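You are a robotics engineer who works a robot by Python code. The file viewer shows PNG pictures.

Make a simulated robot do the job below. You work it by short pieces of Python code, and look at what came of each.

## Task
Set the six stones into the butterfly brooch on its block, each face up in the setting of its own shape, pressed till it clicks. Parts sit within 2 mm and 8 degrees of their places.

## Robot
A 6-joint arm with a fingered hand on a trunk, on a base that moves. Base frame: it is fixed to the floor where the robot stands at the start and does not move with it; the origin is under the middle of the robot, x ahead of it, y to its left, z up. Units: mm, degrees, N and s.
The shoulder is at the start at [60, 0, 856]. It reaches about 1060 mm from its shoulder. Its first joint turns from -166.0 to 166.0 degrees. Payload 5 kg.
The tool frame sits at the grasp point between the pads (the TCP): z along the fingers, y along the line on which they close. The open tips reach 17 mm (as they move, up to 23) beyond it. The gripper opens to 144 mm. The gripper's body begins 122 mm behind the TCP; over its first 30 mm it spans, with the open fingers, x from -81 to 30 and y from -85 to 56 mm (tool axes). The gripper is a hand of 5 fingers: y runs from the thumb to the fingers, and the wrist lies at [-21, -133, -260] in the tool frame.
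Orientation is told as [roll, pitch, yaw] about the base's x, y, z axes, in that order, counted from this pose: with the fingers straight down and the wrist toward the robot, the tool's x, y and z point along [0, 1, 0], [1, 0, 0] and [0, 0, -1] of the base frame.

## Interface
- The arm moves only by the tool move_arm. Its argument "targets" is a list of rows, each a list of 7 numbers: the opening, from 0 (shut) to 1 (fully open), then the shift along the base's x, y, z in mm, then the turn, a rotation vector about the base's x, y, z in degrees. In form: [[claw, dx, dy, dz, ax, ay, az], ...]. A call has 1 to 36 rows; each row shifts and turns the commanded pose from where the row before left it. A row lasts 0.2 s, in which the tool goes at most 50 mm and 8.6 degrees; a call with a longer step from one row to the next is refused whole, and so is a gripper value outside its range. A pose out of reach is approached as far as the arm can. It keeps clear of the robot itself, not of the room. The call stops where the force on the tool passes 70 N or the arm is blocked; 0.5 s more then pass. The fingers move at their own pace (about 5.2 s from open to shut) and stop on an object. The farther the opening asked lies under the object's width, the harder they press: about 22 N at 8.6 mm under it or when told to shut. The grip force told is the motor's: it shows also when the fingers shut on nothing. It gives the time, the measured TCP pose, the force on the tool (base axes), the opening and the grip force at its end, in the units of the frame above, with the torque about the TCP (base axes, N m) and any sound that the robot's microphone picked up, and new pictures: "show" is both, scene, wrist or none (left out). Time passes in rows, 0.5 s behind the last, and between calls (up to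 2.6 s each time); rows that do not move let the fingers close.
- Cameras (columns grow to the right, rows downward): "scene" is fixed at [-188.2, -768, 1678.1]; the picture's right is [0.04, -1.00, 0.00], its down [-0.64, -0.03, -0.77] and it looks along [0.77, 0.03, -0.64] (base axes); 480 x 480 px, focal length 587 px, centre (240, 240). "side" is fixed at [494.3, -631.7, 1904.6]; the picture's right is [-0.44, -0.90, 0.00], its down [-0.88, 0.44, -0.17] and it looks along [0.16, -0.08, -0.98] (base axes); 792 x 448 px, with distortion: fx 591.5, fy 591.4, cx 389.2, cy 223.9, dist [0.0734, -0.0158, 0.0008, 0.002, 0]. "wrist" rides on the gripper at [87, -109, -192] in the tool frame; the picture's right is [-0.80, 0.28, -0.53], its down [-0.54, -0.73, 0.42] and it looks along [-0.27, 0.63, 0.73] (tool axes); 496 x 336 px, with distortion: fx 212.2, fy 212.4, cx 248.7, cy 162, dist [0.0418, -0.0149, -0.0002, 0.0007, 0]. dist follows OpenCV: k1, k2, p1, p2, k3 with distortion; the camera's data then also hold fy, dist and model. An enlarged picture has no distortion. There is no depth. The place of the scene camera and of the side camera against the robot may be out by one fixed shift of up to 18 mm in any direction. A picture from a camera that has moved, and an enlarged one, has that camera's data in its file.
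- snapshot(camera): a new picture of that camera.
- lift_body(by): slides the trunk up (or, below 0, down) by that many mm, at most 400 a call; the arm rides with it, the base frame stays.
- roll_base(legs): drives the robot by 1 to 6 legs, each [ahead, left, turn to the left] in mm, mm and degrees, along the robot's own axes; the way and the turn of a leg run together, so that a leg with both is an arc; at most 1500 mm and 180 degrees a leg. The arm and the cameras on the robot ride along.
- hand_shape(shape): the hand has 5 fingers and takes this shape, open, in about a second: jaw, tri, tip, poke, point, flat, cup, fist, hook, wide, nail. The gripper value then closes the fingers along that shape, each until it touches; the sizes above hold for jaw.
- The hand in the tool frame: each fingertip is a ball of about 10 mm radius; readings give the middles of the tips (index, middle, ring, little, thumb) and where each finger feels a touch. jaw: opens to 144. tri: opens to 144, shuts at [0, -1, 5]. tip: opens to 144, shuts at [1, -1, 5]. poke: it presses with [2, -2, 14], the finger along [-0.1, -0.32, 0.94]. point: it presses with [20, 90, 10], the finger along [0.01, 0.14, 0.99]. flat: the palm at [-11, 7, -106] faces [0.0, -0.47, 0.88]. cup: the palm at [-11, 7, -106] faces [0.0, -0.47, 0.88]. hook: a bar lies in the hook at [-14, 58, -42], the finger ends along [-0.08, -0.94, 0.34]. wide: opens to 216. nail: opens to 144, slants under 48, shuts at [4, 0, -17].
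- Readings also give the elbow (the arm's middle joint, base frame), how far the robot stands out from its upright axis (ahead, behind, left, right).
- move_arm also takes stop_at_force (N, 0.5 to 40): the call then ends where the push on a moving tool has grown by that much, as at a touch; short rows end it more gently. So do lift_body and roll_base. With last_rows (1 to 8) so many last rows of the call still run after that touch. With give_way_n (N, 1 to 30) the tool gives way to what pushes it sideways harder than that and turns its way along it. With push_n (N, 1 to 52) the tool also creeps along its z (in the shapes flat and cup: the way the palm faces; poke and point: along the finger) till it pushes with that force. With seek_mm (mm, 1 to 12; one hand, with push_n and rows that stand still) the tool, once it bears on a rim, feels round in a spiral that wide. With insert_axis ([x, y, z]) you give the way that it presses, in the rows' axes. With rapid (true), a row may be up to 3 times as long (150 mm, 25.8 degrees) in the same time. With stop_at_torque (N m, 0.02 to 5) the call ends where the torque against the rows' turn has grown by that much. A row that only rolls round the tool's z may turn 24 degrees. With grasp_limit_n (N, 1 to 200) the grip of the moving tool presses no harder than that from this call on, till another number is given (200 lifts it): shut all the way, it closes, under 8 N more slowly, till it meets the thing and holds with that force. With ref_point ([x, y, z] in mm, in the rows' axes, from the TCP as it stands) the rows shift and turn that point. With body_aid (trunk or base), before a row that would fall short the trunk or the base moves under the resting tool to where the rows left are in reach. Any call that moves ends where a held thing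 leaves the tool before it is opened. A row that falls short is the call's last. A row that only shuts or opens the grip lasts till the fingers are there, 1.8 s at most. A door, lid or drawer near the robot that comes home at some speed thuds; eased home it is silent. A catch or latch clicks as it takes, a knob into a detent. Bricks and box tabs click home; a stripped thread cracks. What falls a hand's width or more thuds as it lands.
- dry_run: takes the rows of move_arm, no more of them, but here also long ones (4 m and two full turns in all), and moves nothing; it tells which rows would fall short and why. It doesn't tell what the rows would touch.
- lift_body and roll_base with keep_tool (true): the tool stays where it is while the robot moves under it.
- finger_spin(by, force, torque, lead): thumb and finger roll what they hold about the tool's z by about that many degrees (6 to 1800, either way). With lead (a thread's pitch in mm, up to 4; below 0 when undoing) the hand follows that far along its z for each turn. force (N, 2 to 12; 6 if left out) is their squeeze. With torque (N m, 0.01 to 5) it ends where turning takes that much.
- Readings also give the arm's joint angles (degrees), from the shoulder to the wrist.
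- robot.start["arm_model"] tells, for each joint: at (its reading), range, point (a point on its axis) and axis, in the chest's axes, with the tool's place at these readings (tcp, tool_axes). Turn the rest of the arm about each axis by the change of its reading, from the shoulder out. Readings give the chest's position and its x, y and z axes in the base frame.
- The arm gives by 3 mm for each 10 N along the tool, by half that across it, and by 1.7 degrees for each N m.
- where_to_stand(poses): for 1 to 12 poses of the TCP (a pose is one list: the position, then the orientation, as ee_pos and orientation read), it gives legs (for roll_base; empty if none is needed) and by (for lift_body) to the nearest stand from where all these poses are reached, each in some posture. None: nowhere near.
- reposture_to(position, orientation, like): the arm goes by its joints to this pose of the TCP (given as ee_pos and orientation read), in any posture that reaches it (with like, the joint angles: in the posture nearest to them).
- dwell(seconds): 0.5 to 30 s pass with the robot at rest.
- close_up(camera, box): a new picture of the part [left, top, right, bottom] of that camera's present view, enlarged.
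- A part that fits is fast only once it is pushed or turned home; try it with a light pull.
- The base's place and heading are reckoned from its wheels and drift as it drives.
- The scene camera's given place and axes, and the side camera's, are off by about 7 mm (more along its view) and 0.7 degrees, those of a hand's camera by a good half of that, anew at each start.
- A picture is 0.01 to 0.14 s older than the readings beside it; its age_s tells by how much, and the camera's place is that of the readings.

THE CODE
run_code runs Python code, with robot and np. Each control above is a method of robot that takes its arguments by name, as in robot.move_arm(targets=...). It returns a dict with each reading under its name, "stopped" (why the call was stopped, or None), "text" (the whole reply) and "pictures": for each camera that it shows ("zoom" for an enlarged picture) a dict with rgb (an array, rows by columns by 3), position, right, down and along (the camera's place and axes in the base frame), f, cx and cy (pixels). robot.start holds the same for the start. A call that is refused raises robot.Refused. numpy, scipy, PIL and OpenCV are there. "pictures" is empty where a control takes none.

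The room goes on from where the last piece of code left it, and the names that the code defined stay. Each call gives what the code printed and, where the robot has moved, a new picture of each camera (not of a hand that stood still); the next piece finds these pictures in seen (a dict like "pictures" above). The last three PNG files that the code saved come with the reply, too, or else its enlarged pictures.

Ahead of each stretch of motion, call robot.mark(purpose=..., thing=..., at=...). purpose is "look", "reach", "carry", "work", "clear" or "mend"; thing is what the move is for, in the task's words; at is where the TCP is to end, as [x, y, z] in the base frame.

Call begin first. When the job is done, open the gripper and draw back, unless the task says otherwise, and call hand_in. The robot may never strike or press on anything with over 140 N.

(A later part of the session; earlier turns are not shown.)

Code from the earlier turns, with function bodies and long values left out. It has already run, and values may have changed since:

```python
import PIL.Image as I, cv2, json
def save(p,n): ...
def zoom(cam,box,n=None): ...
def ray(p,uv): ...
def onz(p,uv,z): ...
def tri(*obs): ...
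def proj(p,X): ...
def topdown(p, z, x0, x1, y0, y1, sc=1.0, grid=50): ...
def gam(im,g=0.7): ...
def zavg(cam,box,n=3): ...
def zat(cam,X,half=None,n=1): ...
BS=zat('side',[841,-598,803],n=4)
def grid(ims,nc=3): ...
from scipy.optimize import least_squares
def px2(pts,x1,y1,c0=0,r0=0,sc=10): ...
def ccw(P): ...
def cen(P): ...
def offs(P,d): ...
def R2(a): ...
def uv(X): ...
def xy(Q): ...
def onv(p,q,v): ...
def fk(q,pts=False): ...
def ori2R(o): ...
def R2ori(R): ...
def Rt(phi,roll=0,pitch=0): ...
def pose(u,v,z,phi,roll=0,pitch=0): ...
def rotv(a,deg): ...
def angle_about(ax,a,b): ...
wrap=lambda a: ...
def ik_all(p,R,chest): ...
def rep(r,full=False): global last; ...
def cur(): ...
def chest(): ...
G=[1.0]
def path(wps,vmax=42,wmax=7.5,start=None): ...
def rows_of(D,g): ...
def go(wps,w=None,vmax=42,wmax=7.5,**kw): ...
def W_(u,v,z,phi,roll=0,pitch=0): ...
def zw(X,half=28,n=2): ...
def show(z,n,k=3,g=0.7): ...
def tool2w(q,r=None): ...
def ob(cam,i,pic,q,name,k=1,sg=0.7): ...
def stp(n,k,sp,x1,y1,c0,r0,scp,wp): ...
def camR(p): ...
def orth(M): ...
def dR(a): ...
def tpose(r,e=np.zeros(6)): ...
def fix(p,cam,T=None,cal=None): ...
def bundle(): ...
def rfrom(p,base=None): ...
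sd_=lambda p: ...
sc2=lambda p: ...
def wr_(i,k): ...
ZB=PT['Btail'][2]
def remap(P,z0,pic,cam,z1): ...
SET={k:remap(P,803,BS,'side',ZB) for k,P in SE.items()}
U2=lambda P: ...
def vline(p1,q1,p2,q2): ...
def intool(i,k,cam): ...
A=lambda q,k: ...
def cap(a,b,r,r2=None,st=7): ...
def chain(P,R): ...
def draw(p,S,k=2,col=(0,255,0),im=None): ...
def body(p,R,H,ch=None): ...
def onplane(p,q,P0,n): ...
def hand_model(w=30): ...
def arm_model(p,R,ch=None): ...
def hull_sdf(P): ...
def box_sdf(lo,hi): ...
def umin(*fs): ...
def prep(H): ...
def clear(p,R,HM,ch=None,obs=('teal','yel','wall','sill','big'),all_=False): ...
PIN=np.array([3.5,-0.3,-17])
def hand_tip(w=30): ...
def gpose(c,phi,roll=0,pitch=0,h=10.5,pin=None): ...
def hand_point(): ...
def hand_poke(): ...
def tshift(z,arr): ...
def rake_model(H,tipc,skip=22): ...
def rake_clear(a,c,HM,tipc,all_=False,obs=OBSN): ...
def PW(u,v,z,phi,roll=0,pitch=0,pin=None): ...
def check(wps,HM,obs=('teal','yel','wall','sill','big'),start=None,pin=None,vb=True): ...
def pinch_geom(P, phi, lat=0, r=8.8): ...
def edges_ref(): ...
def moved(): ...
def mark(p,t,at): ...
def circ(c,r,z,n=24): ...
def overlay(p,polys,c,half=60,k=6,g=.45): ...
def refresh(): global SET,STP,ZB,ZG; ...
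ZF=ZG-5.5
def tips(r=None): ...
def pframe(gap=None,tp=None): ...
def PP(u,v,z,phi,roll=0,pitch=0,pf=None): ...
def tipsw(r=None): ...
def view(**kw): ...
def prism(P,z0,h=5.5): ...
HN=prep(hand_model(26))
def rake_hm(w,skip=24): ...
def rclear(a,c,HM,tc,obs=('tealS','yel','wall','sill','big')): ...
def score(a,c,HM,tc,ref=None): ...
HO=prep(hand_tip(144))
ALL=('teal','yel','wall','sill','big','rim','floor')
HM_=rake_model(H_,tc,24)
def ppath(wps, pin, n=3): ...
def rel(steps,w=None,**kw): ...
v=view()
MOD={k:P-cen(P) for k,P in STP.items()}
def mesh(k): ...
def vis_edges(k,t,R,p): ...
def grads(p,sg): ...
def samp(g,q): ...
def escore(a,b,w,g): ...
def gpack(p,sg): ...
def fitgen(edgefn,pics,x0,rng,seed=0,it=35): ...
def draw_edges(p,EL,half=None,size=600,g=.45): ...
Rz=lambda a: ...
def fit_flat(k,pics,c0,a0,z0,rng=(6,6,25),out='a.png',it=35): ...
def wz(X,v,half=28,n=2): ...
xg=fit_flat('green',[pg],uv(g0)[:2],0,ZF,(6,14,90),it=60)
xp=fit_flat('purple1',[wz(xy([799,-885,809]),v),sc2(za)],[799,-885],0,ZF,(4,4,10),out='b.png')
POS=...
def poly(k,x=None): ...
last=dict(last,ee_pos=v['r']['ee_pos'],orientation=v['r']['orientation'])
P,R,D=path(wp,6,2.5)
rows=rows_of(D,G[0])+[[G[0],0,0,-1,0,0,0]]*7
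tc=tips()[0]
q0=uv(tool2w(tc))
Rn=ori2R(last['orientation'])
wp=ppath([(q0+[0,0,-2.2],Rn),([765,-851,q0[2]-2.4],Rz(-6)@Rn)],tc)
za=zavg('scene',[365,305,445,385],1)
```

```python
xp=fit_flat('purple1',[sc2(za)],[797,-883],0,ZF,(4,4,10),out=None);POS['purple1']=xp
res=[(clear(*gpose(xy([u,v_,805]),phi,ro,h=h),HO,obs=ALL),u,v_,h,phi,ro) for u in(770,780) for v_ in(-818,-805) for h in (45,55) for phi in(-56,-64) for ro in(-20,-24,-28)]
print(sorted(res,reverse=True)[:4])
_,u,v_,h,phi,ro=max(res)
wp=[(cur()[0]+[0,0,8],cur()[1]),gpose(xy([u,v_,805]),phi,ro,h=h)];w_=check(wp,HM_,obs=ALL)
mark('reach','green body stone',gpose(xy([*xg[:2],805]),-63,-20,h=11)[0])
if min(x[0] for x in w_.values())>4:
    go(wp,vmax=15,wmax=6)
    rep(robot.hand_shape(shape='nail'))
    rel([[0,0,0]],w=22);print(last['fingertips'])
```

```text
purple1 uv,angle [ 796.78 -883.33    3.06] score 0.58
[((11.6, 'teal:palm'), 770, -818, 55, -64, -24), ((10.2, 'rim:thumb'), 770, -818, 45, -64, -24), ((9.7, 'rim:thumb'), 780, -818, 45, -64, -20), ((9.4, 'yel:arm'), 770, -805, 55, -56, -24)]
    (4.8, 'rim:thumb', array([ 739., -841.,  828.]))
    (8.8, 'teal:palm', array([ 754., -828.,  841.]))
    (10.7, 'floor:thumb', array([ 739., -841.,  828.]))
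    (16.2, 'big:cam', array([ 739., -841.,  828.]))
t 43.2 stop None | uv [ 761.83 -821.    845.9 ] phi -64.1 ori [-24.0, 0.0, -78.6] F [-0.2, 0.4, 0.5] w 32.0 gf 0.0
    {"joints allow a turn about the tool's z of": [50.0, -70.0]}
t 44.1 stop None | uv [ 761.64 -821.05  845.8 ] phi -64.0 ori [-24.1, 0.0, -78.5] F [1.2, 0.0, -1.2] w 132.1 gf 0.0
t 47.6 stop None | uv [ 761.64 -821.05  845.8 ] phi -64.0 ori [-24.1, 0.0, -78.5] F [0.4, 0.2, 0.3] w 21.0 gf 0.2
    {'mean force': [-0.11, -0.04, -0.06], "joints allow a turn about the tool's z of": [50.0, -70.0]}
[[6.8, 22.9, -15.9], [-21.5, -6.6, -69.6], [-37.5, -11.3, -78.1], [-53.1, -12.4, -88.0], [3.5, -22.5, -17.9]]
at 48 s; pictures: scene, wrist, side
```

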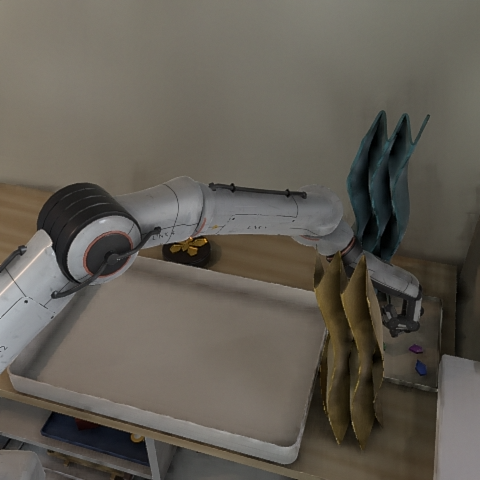

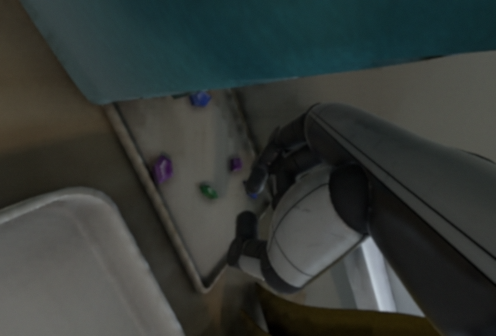

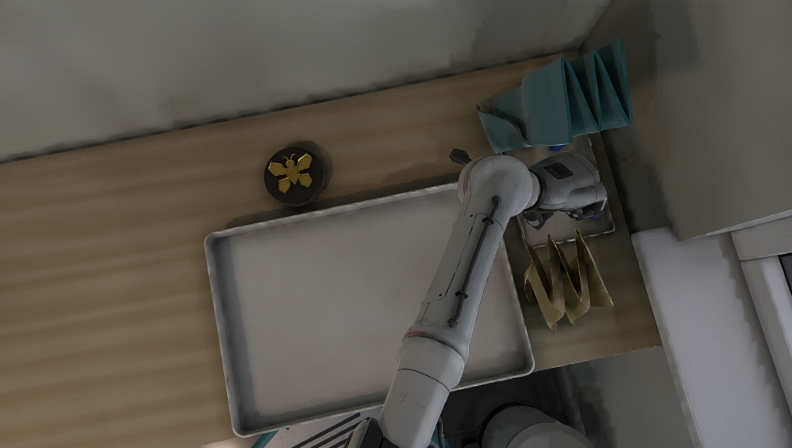

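```python
v=view()
for k in('purple2','purple1','green'):
    x=fit_flat(k,[wz(xy([*POS[k][:2],809]),v)],POS[k][:2],POS[k][2],ZF,(5,5,15),out='a.png');print('   was',POS[k])
POS['green']=x;print(tipsw(v['r']))
for phi in(-58,-62): print(phi,pinch_geom(poly('green'),phi))
pf=pframe(8,(np.array([5.5,22.3,-16]),tips()[1]));print(pf)
for phi in(-60,-64):
    for ro in(-16,-18,-20,-22): print(phi,ro,clear(*PP(*x[:2],816,phi,ro,pf=pf),HN,all_=True)[:3])
show(v['tips'],'b.png',2,.45)
```

```text
purple2 uv,angle [ 836.09 -775.31   -0.52] score 0.52
   was [ 835.17 -777.33    0.  ]
purple1 uv,angle [ 797.82 -881.18    2.23] score 0.57
   was [ 796.78 -883.33    3.06]
green uv,angle [ 789.9  -816.16  -24.92] score 0.56
   was [ 788.58 -818.28  -24.68]
[array([ 783.75, -836.31,  857.78]), array([ 761.87, -796.47,  861.01])]
-58 (array([ 789.9 , -816.16]), np.float64(6.900000000002972), [[-0.8, 4.0, 7.0, 6.6], [-0.2, 1.0, 6.9, 6.7]])
-62 (array([ 789.9 , -816.16]), np.float64(7.0000000000029665), [[3.2, 4.0, 6.1, 7.5], [3.8, 1.0, 6.0, 7.7]])
(array([  4.5 ,  -0.1 , -16.95]), array([[ 1.  ,  0.07, -0.  ],
       [-0.07,  1.  , -0.07],
       [-0.  ,  0.07,  1.  ]]))
-60 -16 [(12.3, 'yel:arm'), (16.0, 'teal:palm'), (29.5, 'big:thumb')]
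-60 -18 [(13.3, 'teal:palm'), (18.9, 'yel:arm'), (28.6, 'big:thumb')]
-60 -20 [(10.8, 'teal:palm'), (25.9, 'yel:arm'), (27.7, 'big:thumb')]
-60 -22 [(8.3, 'teal:palm'), (26.8, 'big:thumb'), (32.1, 'yel:arm')]
-64 -16 [(16.3, 'teal:palm'), (18.6, 'yel:arm'), (28.3, 'big:thumb')]
-64 -18 [(13.6, 'teal:palm'), (24.7, 'yel:arm'), (27.5, 'big:thumb')]
-64 -20 [(11.0, 'teal:palm'), (26.7, 'big:thumb'), (31.0, 'yel:arm')]
-64 -22 [(8.3, 'teal:palm'), (25.8, 'big:thumb'), (37.5, 'yel:arm')]
at 48 s; pictures: a.png, b.png
```

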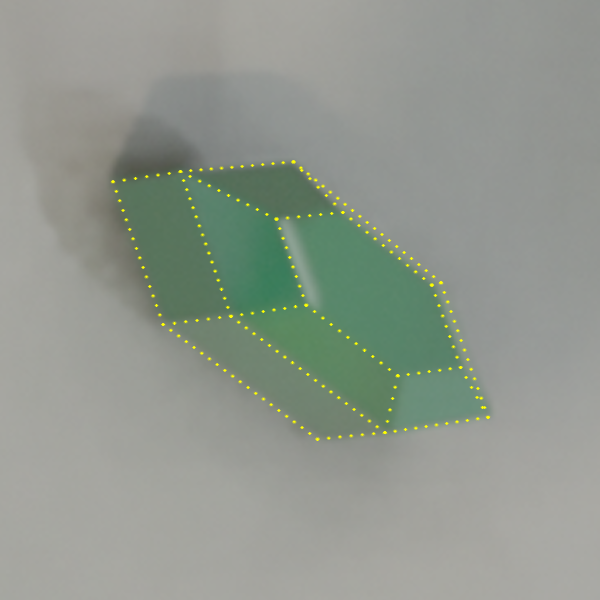

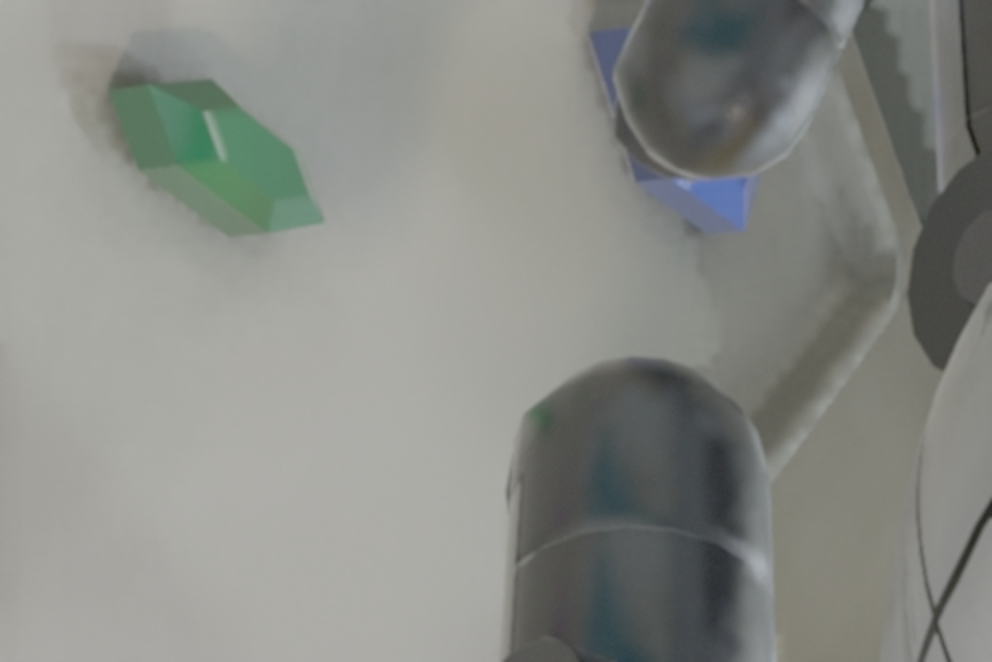

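```python
def use(v):
    global last
    last=dict(last,ee_pos=v['r']['ee_pos'],orientation=v['r']['orientation'])
use(v)
pf=pframe(8,(np.array([5.5,22.5,-17]),np.array([3.5,-22.5,-17])))
wp=[PP(786,-816.5,835,-61,-18,pf=pf),PP(*x[:2],820.5,-60,-17,pf=pf)];check(wp,HN,obs=ALL,pin=PIN)
go(wp,vmax=14,wmax=5)
v=view();x=fit_flat('green',[fix(v['tips'],'wrist',tpose(v['r']))],POS['green'][:2],POS['green'][2],ZF,(4,4,10));tw=tipsw(v['r']);d=x[:2]-(tw[0]+tw[1])[:2]/2;print(last['fingertips'],tw,d)
show(v['tips'],'b.png',2,.45)
```

```text
(4.8, 'floor:index', array([ 789., -816.,  821.]))
    (6.5, 'rim:thumb', array([ 789., -816.,  821.]))
    (6.8, 'yel:arm', array([ 789., -816.,  821.]))
    (9.8, 'teal:palm', array([ 771., -817.,  860.]))
t 48.7 stop None | uv [ 780.9  -822.06  804.3 ] phi -64.2 ori [-17.0, -1.0, -78.7] F [0.0, -0.5, 0.0] w 23.5 gf 0.0
    {"joints allow a turn about the tool's z of": [50.0, -80.0]}
green uv,angle [ 789.78 -816.32  -25.07] score 0.56
[[6.8, 22.7, -14.5], [-21.5, -6.6, -69.6], [-38.4, -11.3, -78.0], [-53.1, -12.4, -88.0], [3.6, -23.1, -18.3]] [array([ 800.14, -837.27,  816.78]), array([ 778.42, -796.83,  820.63])] [0.5  0.73]
at 49 s; pictures: scene, wrist, side, a.png, b.png
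```

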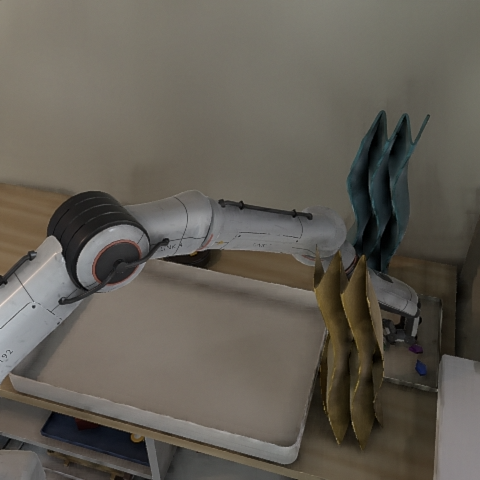

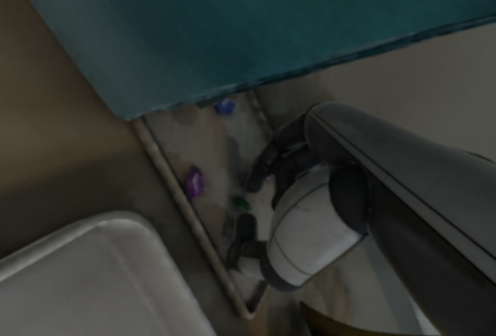

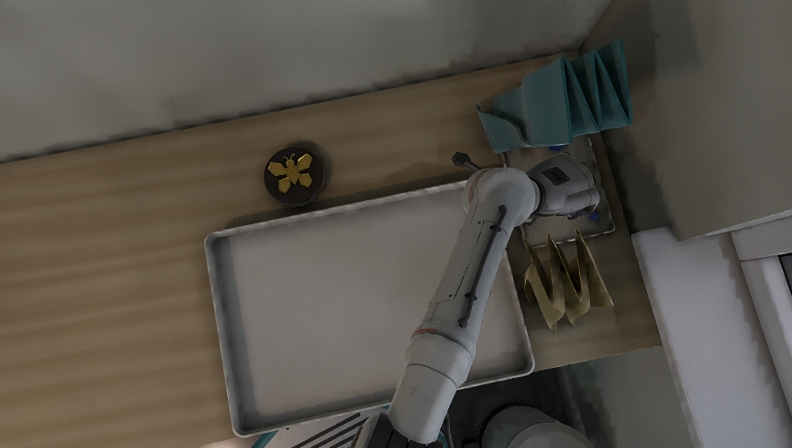

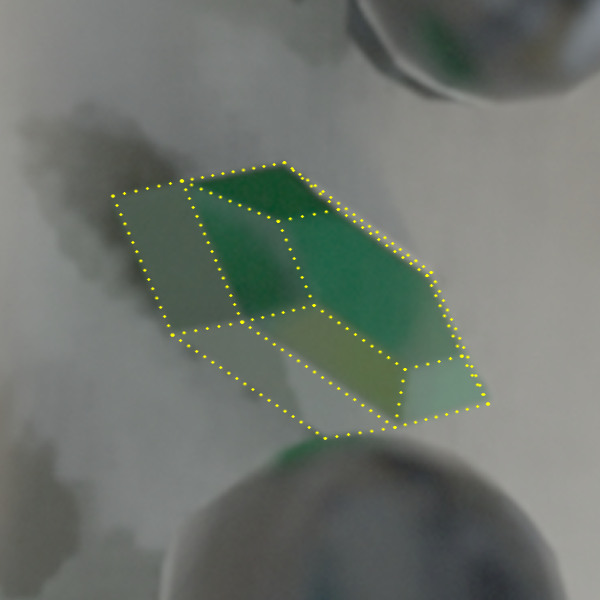

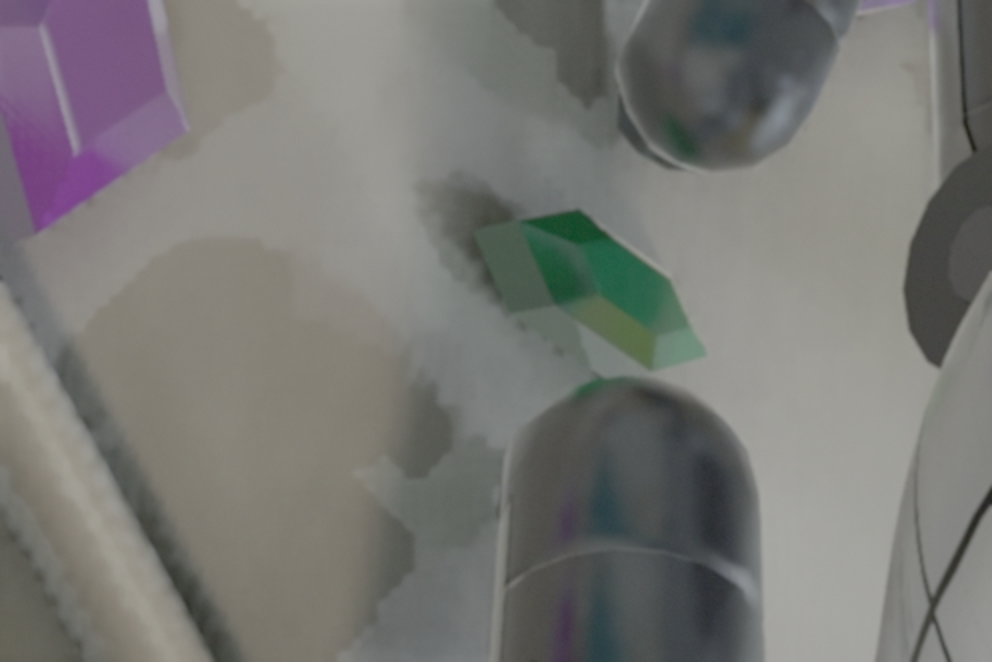

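```python
use(v);m=sum(tips())/2;q0=uv(tool2w(m));Rn=ori2R(last['orientation'])
ax=xy([np.sin(np.radians(60)),np.cos(np.radians(60)),0]);R1=rotv(ax,-2.5)@Rn;print((R1@(tips()[0]-tips()[1]))[2])
wp=ppath([(q0+[d[0],d[1],-1],R1)],m);P,R,D=path(wp,5,2.5)
rep(robot.move_arm(targets=rows_of(D,G[0])+[[G[0],0,0,-1,0,0,0]]*5,stop_at_force=2.5));print(last['fingertips'],tipsw())
v=view();show(v['tips'],'b.png',2,.45)
```

```text
-1.8448536704774028
t 50.6 stop None | uv [ 781.01 -820.9   801.9 ] phi -64.1 ori [-16.9, -3.6, -78.6] F [0.0, -0.7, 2.4] w 24.0 gf 0.2
    {'touch': [[10.6, 17.3, -4.9], None, None, None, [10.3, -15.1, -7.1]], "joints allow a turn about the tool's z of": [50.0, -20.0]}
[[6.6, 22.5, -14.8], [-21.5, -6.6, -69.6], [-38.4, -11.3, -78.0], [-53.1, -12.4, -88.0], [3.5, -22.8, -18.1]] [array([ 800.04, -835.77,  815.53]), array([ 778.37, -795.75,  816.74])]
at 51 s; pictures: scene, wrist, side, b.png
```

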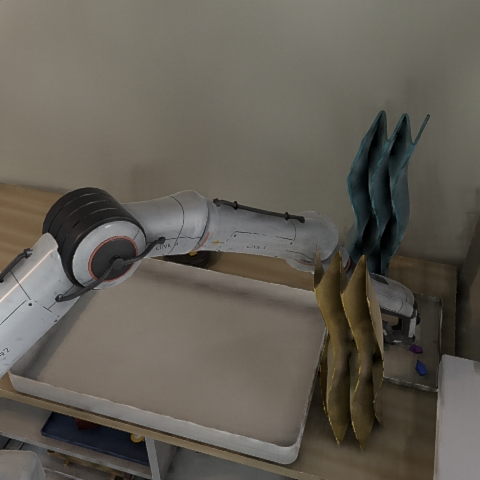

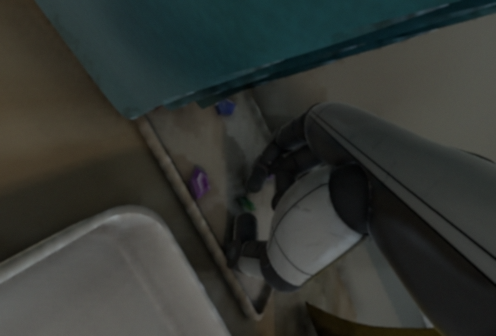

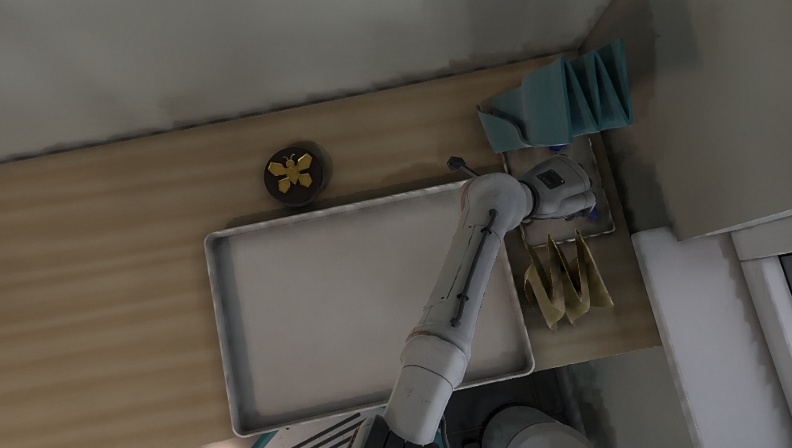

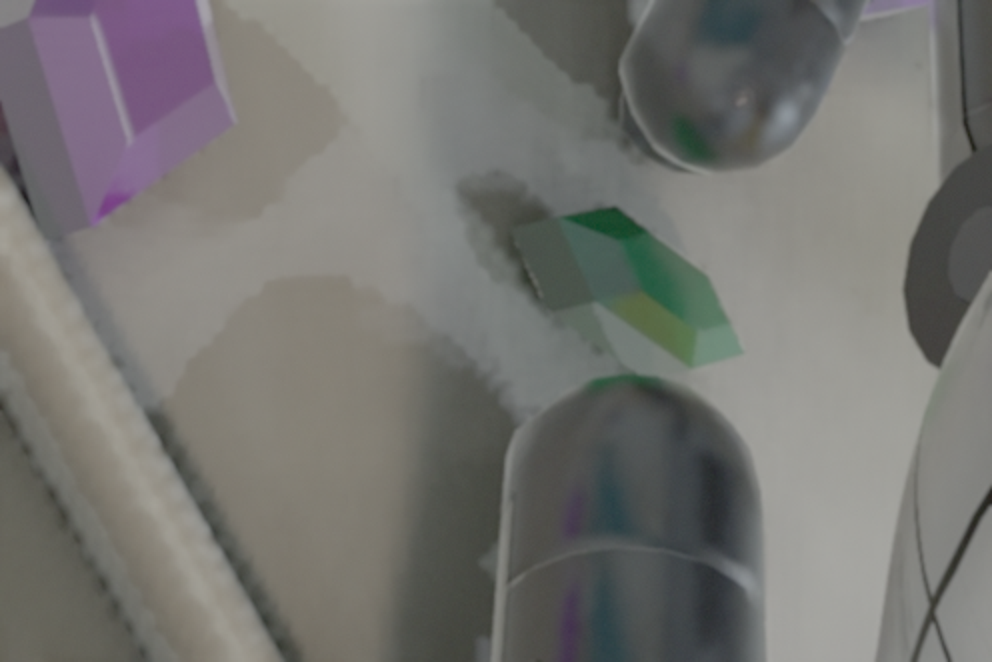

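```python
rel([[0,0,0]]*2,w=0,grasp_limit_n=5);print(last['fingertips'],tipsw())
v=view();show(v['tips'],'a.png',2,.45)
mark('carry','green body stone',[*cen(SET['body']),830])
rel([[0,0,4],[-1,2,8],[-2,4,8]]);print(last['fingertips'],tipsw())
v=view();show(v['tips'],'b.png',2,.45)
```

```text
t 52.9 stop None | uv [ 780.94 -820.61  801.6 ] phi -64.2 ori [-16.8, -3.5, -78.7] F [-0.2, -1.1, 3.1] w 5.1 gf 4.7
    {'mean force': [0.43, -1.32, 2.81], 'touch': [[2.7, 5.8, -9.2], None, None, None, [1.6, -4.1, -9.8]], "joints allow a turn about the tool's z of": [50.0, -20.0]}
[[4.8, 13.7, -15.8], [-12.2, -5.0, -76.0], [-35.2, -10.4, -87.6], [-52.3, -9.9, -94.9], [3.5, -12.9, -17.4]] [array([ 794.77, -828.18,  816.15]), array([ 782.46, -804.51,  816.43])]
t 54.0 stop None | uv [ 778.22 -814.49  819.  ] phi -64.1 ori [-17.0, -3.5, -78.6] F [-0.8, 0.5, -1.3] w 4.9 gf 3.2
    {'touch': [[1.0, 4.8, -9.1], None, None, None, [-0.5, -4.7, -9.1]], "joints allow a turn about the tool's z of": [50.0, -30.0]}
[[4.8, 13.7, -15.8], [-12.3, -4.1, -77.4], [-34.6, -8.6, -87.3], [-51.8, -8.6, -94.8], [3.5, -12.9, -17.4]] [array([ 792.11, -822.02,  833.52]), array([ 779.77, -798.37,  833.8 ])]
at 54 s; pictures: scene, wrist, side, a.png, b.png
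```

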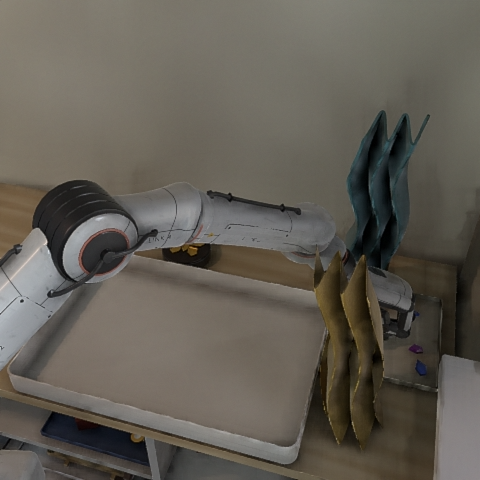

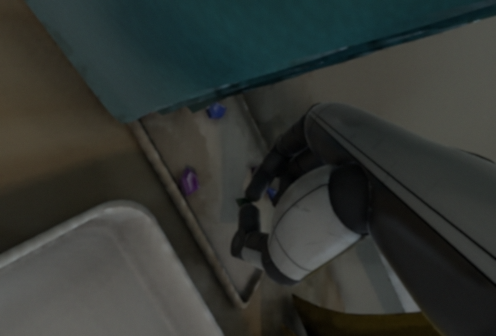

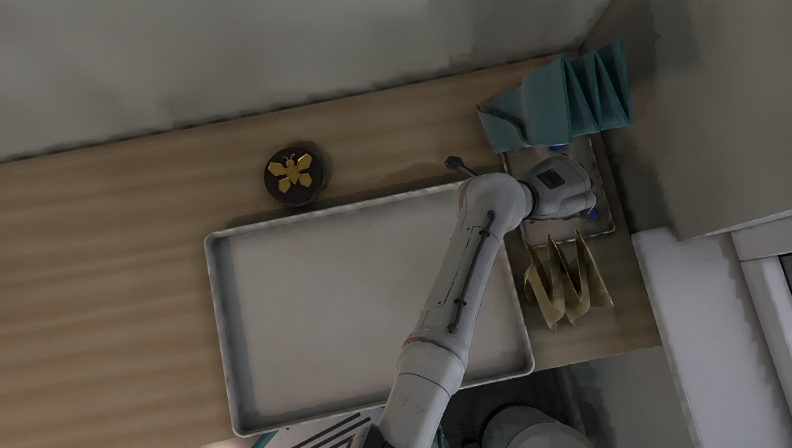

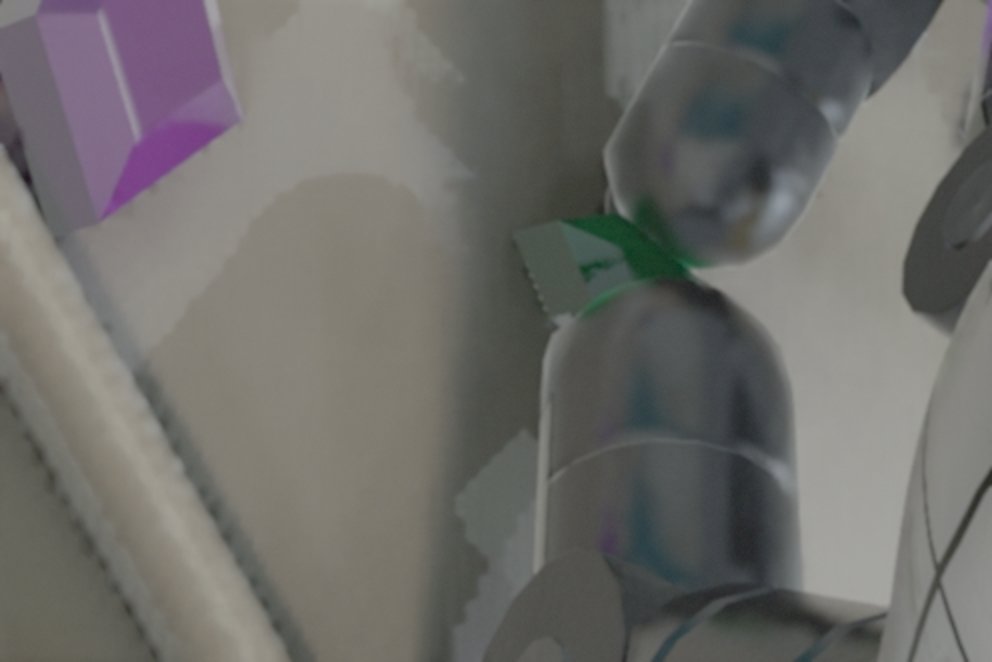

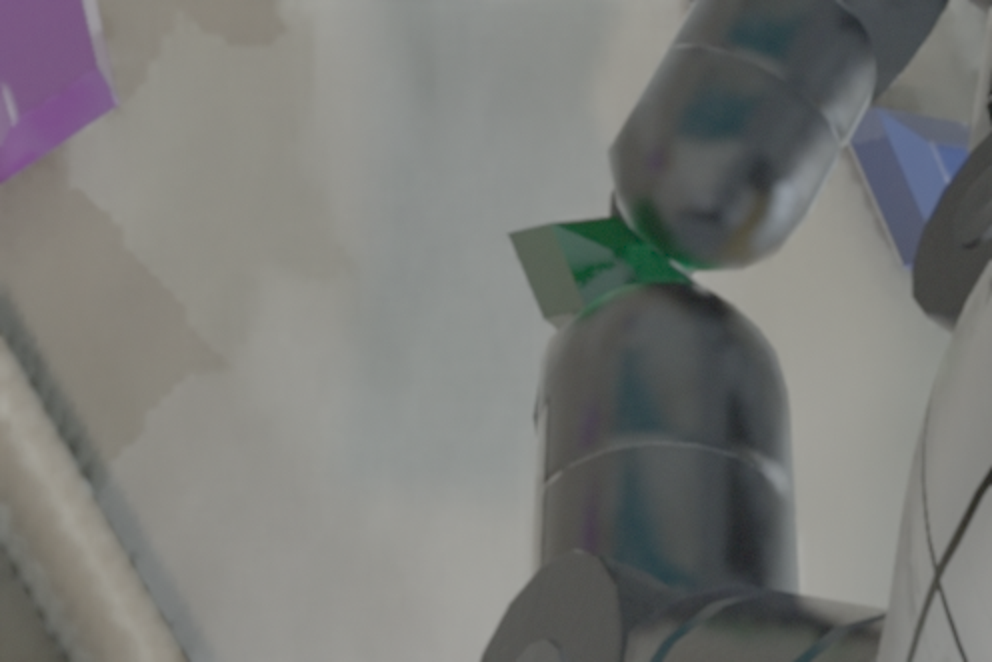

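```python
TGT={}
for k,j in {'blue1':'UL','blue2':'UR','purple1':'LR','purple2':'LL','green':'body'}.items():
    Q=SET[j];wt=np.ones((len(Q),1));wt[0]=.4
    best=min((least_squares(lambda q:(((offs(MOD[k],q[3])@R2(q[2]).T+q[:2])-Q)*wt).ravel(),[*cen(Q),a,2]) for a in(-120,0,120)),key=lambda r:r.cost)
    TGT[k]=np.r_[U2(best.x[:2]),wrap(best.x[2])];print(k,TGT[k],best.x[3])
TGT['green'][2]+=180
TGT['red']=np.r_[U2(remap(px2([(546,366)],895,-545),803,BS,'side',ZB)[0]),TGT['green'][2]+41.9];print(TGT['red'])
BE=[]
for k,x_ in TGT.items():
    P=xy(np.c_[U2(offs(MOD[k],2.03)@R2(x_[2]).T)+x_[:2],np.full(len(MOD[k]),ZB)])
    for a,b in zip(P,np.roll(P,-1,0)): BE.append((a,b,k))
BA=np.array([e[0] for e in BE]);BB=np.array([e[1] for e in BE]);BCN=xy([935,-359,ZB])
def br_edges(x,p):
    R=Rz(x[3]) if len(x)>3 else np.eye(3);t=BCN+xy([x[0],x[1],x[2] if len(x)>2 else 0])
    return proj(p,(BA-BCN)@R.T+t),proj(p,(BB-BCN)@R.T+t),np.ones(len(BA))
def fit_held(k,pics,t0,R0_,rng=(2,2,6),free=()):
    # pose near (t0,R0_): shift u,v, yaw, then optional dz, tilt u, tilt v
    def ps(x):
        e=dict(zip(free,x[3:]));return t0+xy([x[0],x[1],e.get('z',0)]),dR(xy([e.get('a',0),e.get('b',0),0]))@Rz(x[2])@R0_
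    fn=lambda x,p:vis_edges(k,*ps(x),p);x,sc=fitgen(fn,pics,np.zeros(len(rng)),rng);print('held',k,x,'score %.2f'%sc)
    return ps(x),[draw_edges(p,[fn(x,p)]) for p in pics]
T=tpose(v['r']);pw=fix(v['tips'],'wrist',T);mid=tool2w(sum(tips())/2,v['r'])
(ts,Rs_),im1=fit_held('green',[pw],mid+xy([1,0,-11.4]),Rz(-25))
(ts2,Rs2),im2=fit_held('green',[pw],ts,Rs_,(1,1,3,8,8),'ab')
print(uv(ts-mid));HELD=(T[1].T@(ts-T[0]),T[1].T@Rs_)
I.fromarray(np.hstack(im1+im2+[draw_edges(sd_(BS),[br_edges([0,0],sd_(BS))])])).save('a.png')
def SP_(u,v_,z,ang):
    R=Rz(ang)@HELD[1].T;return xy([u,v_,z])-R@HELD[0],R
tg=TGT['green']
wp=[SP_(775,-775,858,-25),SP_(768,-660,875,-20),SP_(800,-490,882,45),SP_(890,-385,868,110),SP_(*tg[:2],ZB+7,tg[2])]
HN2=prep(hand_model(10));check(wp,HN2,pin=HELD[0]);P,R,D=path(wp);print(len(D),[ik_all(p,r,chest())[1].round() for p,r in list(zip(P,R))[::-6]])
```

```text
blue1 [ 948.81 -332.17 -149.58] 2.128095360159761
blue2 [ 951.33 -383.75 -138.43] 1.939806905666464
purple1 [ 918.48 -379.49  -56.76] 2.129590207203384
purple2 [ 916.41 -339.6  -169.76] 2.0299004296887704
green [ 930.08 -358.89  -52.86] 1.9275402045234014
[ 954.63 -357.78  169.04]
held green [-0.83  0.06  3.68] score 0.36
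held green [-0.32 -0.37 -1.7  -3.99  0.48] score 0.38
[  0.17   0.06 -11.4 ]
    (13.0, 'teal:palm', array([ 786., -810.,  822.]))
    (14.4, 'yel:arm', array([ 786., -810.,  822.]))
    (26.5, 'big:thumb', array([ 774., -765.,  861.]))
    (65.7, 'sill:rest', array([ 786., -810.,  822.]))
28 [array([  35.,   53.,   65.,   26.,   79., -154.]), array([  39.,   29.,   99.,   48.,   46., -136.]), array([  39.,   18.,  116.,   65.,   11., -106.]), array([ 35.,  21., 111., -76.,  30.,  61.]), array([ 43.,  36.,  88., -70.,  51.,  57.])]
at 54 s; pictures: a.png
```

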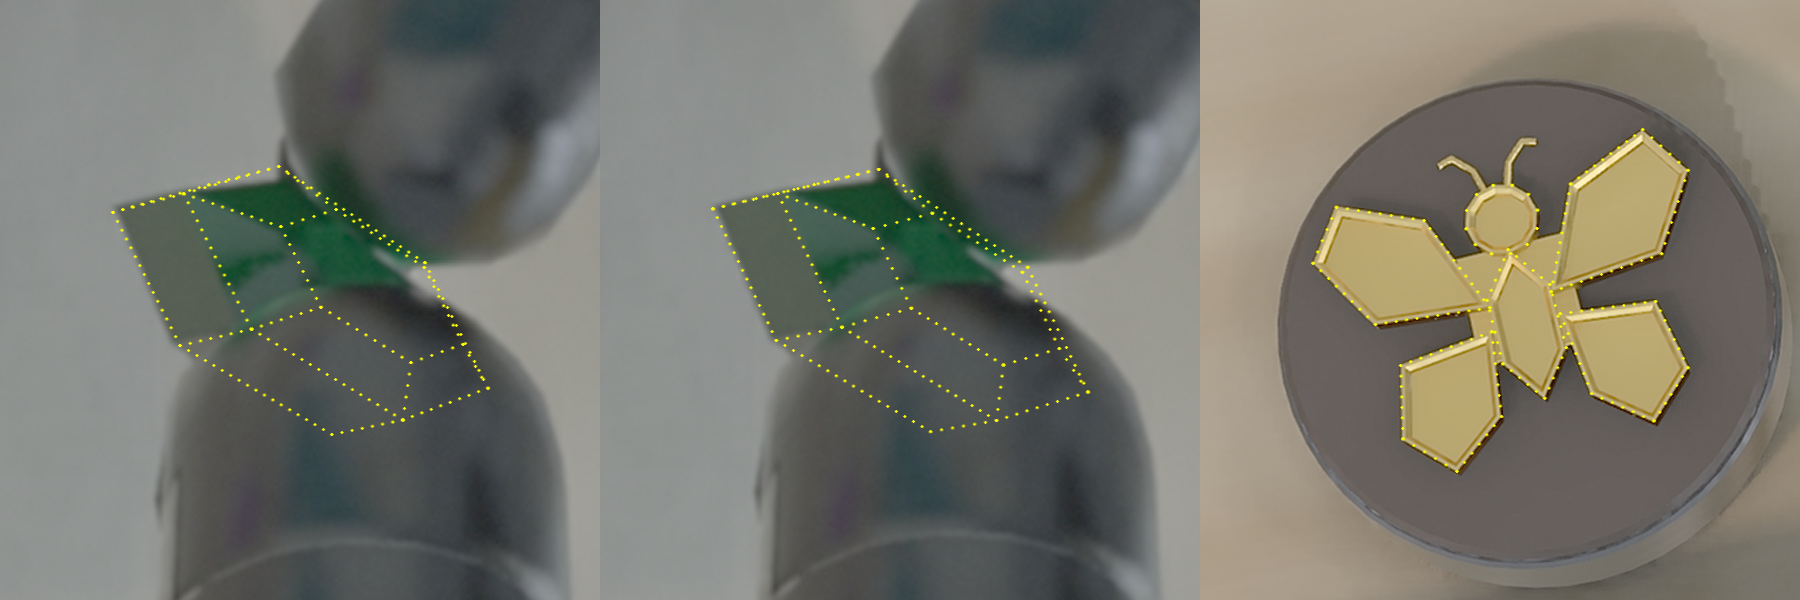

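```python
def finger_spheres(r):
    i,t=tips(r);H=hand_model(max(0,i[1]-t[1]-20.8))
    H['thumb']=np.vstack([H['thumb'],cap(t,t+[-3,-30,-11],11.6,12)]);H['index']=np.vstack([H['index'],cap(i,i+[0,24,-14],10.6,11)])
    S=np.vstack([H[k] for k in('thumb','index','rest','palm')]);p,R=tpose(r);return np.c_[p+S[:,:3]@R.T,S[:,3]]
def masked(p,r,extra=None):
    S=finger_spheres(r);m=np.zeros(p['rgb'].shape[:2],'uint8');d=(S[:,:3]-p['position'])@p['along']
    for q,rr,dd in zip(proj(p,S[:,:3]),S[:,3],d):
        if dd>20 and abs(q).max()<1e4: cv2.circle(m,(int(q[0]),int(q[1])),int(rr*p['f']/dd)+2,1,-1)
    return dict(p,mask=1-m)
def gpack(p,sg):
    g=grads(p,sg)
    if 'mask' in p: g=g*p['mask'][...,None]
    g=g.astype('float32');return np.ascontiguousarray(g[...,:3]),np.ascontiguousarray(g[...,3:])
(ts,Rs_),im1=fit_held('green',[masked(pw,v['r'])],mid+xy([1,0,-11.4]),Rz(-25));HELD=(T[1].T@(ts-T[0]),T[1].T@Rs_)
wp=[SP_(778,-775,858,-25),SP_(772,-660,875,-22),SP_(870,-510,890,40),SP_(915,-390,868,108),SP_(*tg[:2],ZB+8,tg[2])]
w_=check(wp,HN2,pin=HELD[0]);P,R,D=path(wp);J=np.array([ik_all(p,r,chest())[1] for p,r in zip(P,R)]);print(len(D),J[:,4].min(),abs(np.diff(J,axis=0)).max(0))
if min(x[0] for x in w_.values())>8 and J[:,4].min()>18:
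    go(wp,vmax=36,wmax=7);print(last['fingertips'],last['joint angles'])
    v=view();show(v['tips'],'a.png',2,.5);zs=zat('scene',[841,-598,803],n=2);show(zs,'b.png',2,.6);zd=zat('side',[841,-598,803],n=2);show(zd,'c.png',1.5,.6)
```

```text
held green [-1.35  1.14 -2.1 ] score 0.28
    (10.7, 'teal:palm', array([ 779., -779.,  856.]))
    (12.1, 'yel:arm', array([ 782., -797.,  839.]))
    (26.5, 'big:thumb', array([ 775., -731.,  867.]))
    (65.7, 'sill:rest', array([ 786., -809.,  822.]))
29 9.63266076143043 [ 3.07  4.45  5.89 33.84  6.33 38.29]
at 54 s; pictures: none, as the robot has not moved
```

```python
def PN(u,v_,z,phi,roll=0,pitch=0): return PW(u,v_,z,phi,roll,pitch,pin=PIN)
def jcheck(wp):
    P,R,D=path(wp);J=np.array([ik_all(p,r,chest())[1] for p,r in zip(P,R)]);print('rows',len(D),'min j6 %.0f'%J[:,4].min(),'max step',abs(np.diff(J,axis=0)).max(0).round(),'end',J[-1].round());return J
wp=[SP_(776,-775,858,-25),PN(772,-660,886,-62,-12,0),PN(840,-510,900,0,-2,6),PN(912,-392,880,68,-12,0),SP_(*tg[:2],ZB+8,tg[2])]
w_=check(wp,HN2,pin=HELD[0]);J=jcheck(wp)
def look_br():
    global v,zs,zd
    v=view();show(v['tips'],'a.png',2,.5);zs=zat('scene',[841,-598,803],n=2);show(zs,'b.png',2,.6);zd=zat('side',[841,-598,803],n=2);show(zd,'c.png',1.5,.6)
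if min(x[0] for x in w_.values())>8 and J[:,4].min()>16:
    go(wp,vmax=36,wmax=7);print(last['fingertips'],last['joint angles']);look_br()
```

```text
(10.7, 'yel:arm', array([ 781., -798.,  838.]))
    (12.6, 'teal:palm', array([ 776., -767.,  860.]))
    (26.2, 'big:thumb', array([ 774., -735.,  866.]))
    (65.7, 'sill:rest', array([ 786., -809.,  822.]))
rows 32 min j6 26 max step [ 2.  4.  5. 13.  4. 19.] end [  35.   56.   59.   21.   86. -158.]
t 61.3 stop None | uv [ 940.01 -358.15  838.4 ] phi 90.3 ori [-16.8, -3.5, 75.8] F [-0.8, 0.0, -0.3] w 3.6 gf 2.4
    {'touch': [[-1.0, 5.9, -6.7], None, None, None, [-1.7, -4.4, -6.8]], "joints allow a turn about the tool's z of": [90.0, -20.0]}
[[5.6, 12.1, -14.9], [-12.3, -3.9, -80.6], [-35.8, -6.8, -90.7], [-52.0, -8.8, -98.3], [3.5, -12.9, -17.4]] [34.6, 56.2, 0.0, 58.1, 20.7, 86.7, -157.9]
at 61 s; pictures: scene, wrist, side, a.png, b.png, c.png
```

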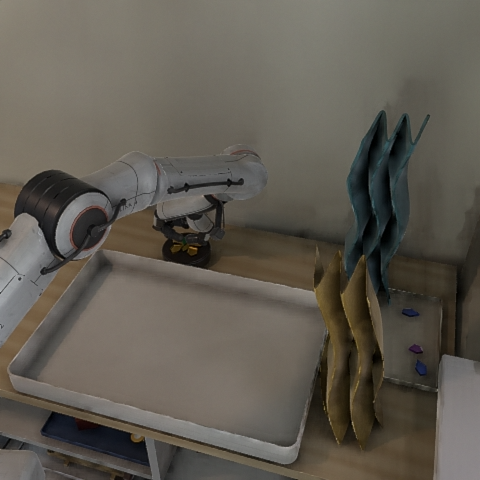

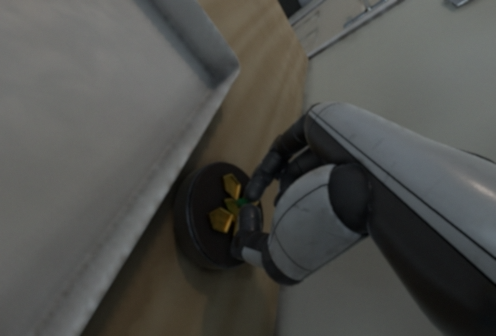

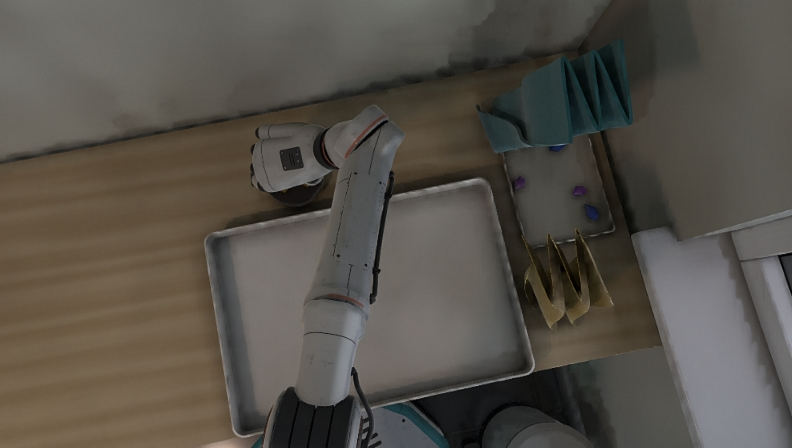

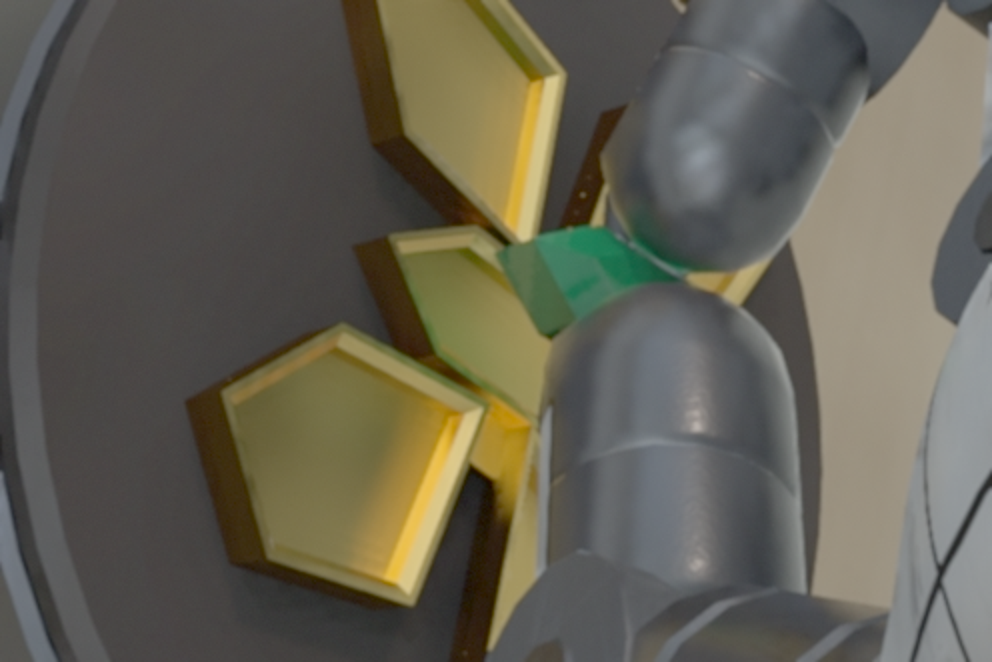

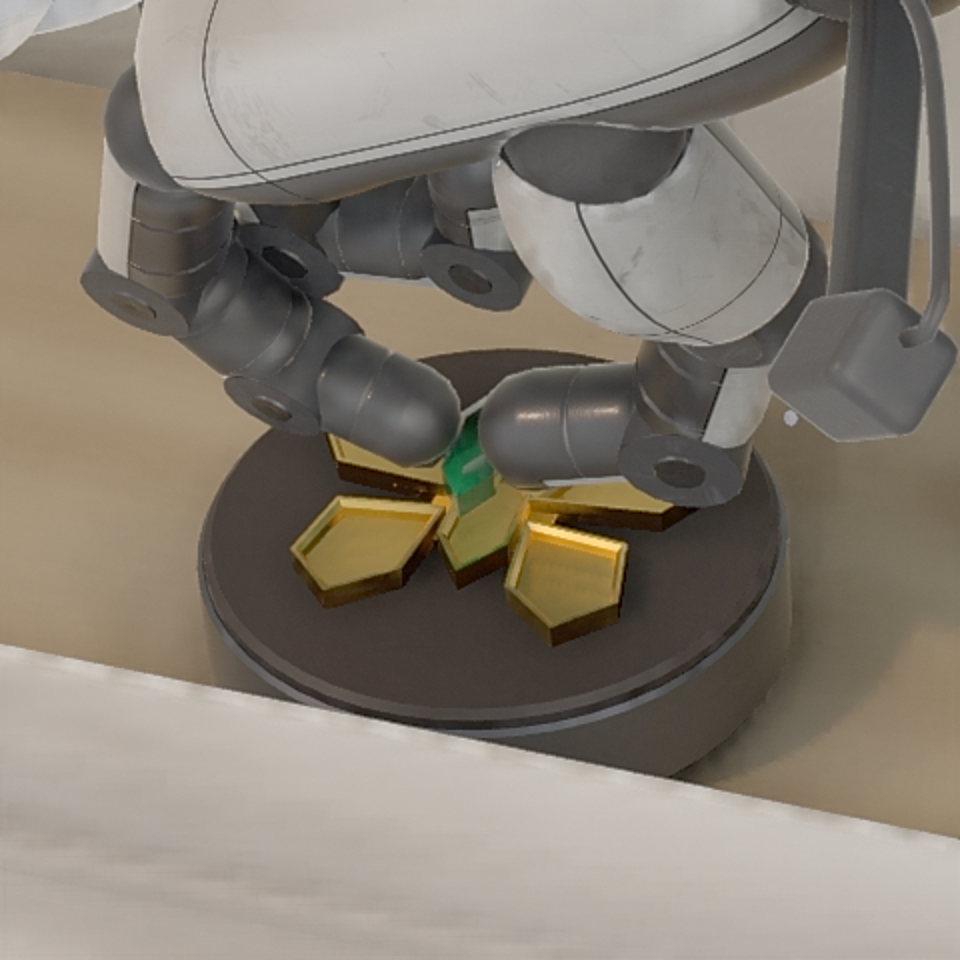

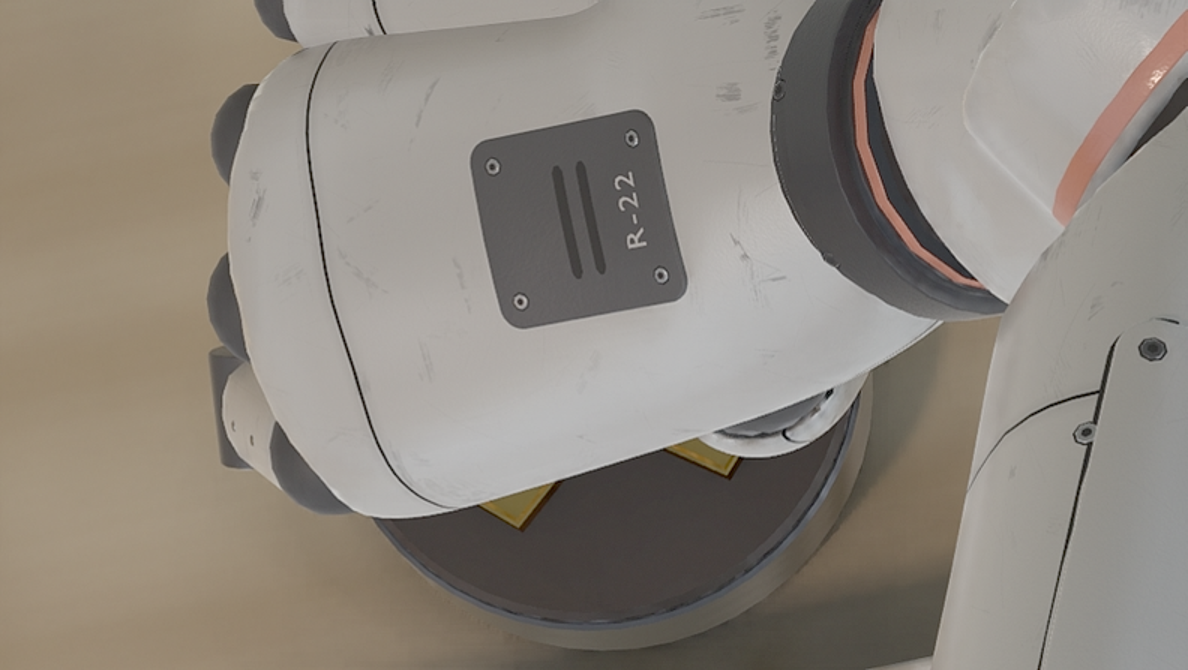

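```python
def align_view(v,key='tips',rng=(3,3,1.5,1)):
    p=masked(fix(v[key],'wrist',tpose(v['r'])),v['r'])
    fn=lambda x,p:br_edges([x[0],x[1],0,x[2]],p)
    x,sc=fitgen(fn,[p],np.zeros(3),(3,3,.6));print('brooch seen off by',x,'score %.2f'%sc)
    im=draw_edges(p,[fn(x,p)],half=150)
    tp,tR=tpose(v['r']);Ri=Rz(-x[2]);r=dict(v['r']);r['ee_pos']=list(Ri@(tp-BCN-xy([x[0],x[1],0]))+BCN);r['orientation']=list(R2ori(Ri@tR));v['ra']=r
    return im
imb=align_view(v)
T=tpose(v['ra']);pw=masked(fix(v['tips'],'wrist',T),v['ra']);ps=masked(sc2(zs),v['ra'])
t0_,R0_=T[0]+T[1]@HELD[0],T[1]@HELD[1]
(ts,Rs_),im=fit_held('green',[pw,ps],t0_+[0,0,-1.5],R0_,(2.5,2.5,7,2,14,10),'zab')
def yaw(R): return np.degrees(np.arctan2(R[1,0]-R[0,1],R[0,0]+R[1,1]))
print(uv(ts),yaw(Rs_),uv(Rs_[:,2]),tg,ZB,tipsw(v['ra']))
I.fromarray(np.hstack([imb]+im)).save('a.png')
```

```text
brooch seen off by [-0.51 -3.03 -0.26] score 0.36
held green [-1.19 -1.02  4.19 -1.35 -9.66 11.33] score 0.31
[ 931.29 -358.1   838.59] 131.8132671189812 [0.2  0.17 0.97] [ 930.08 -358.89  127.14] 832.0025794573871 [array([ 931.66, -344.11,  851.5 ]), array([ 933.2 , -369.23,  852.99])]
at 61 s; pictures: a.png
```

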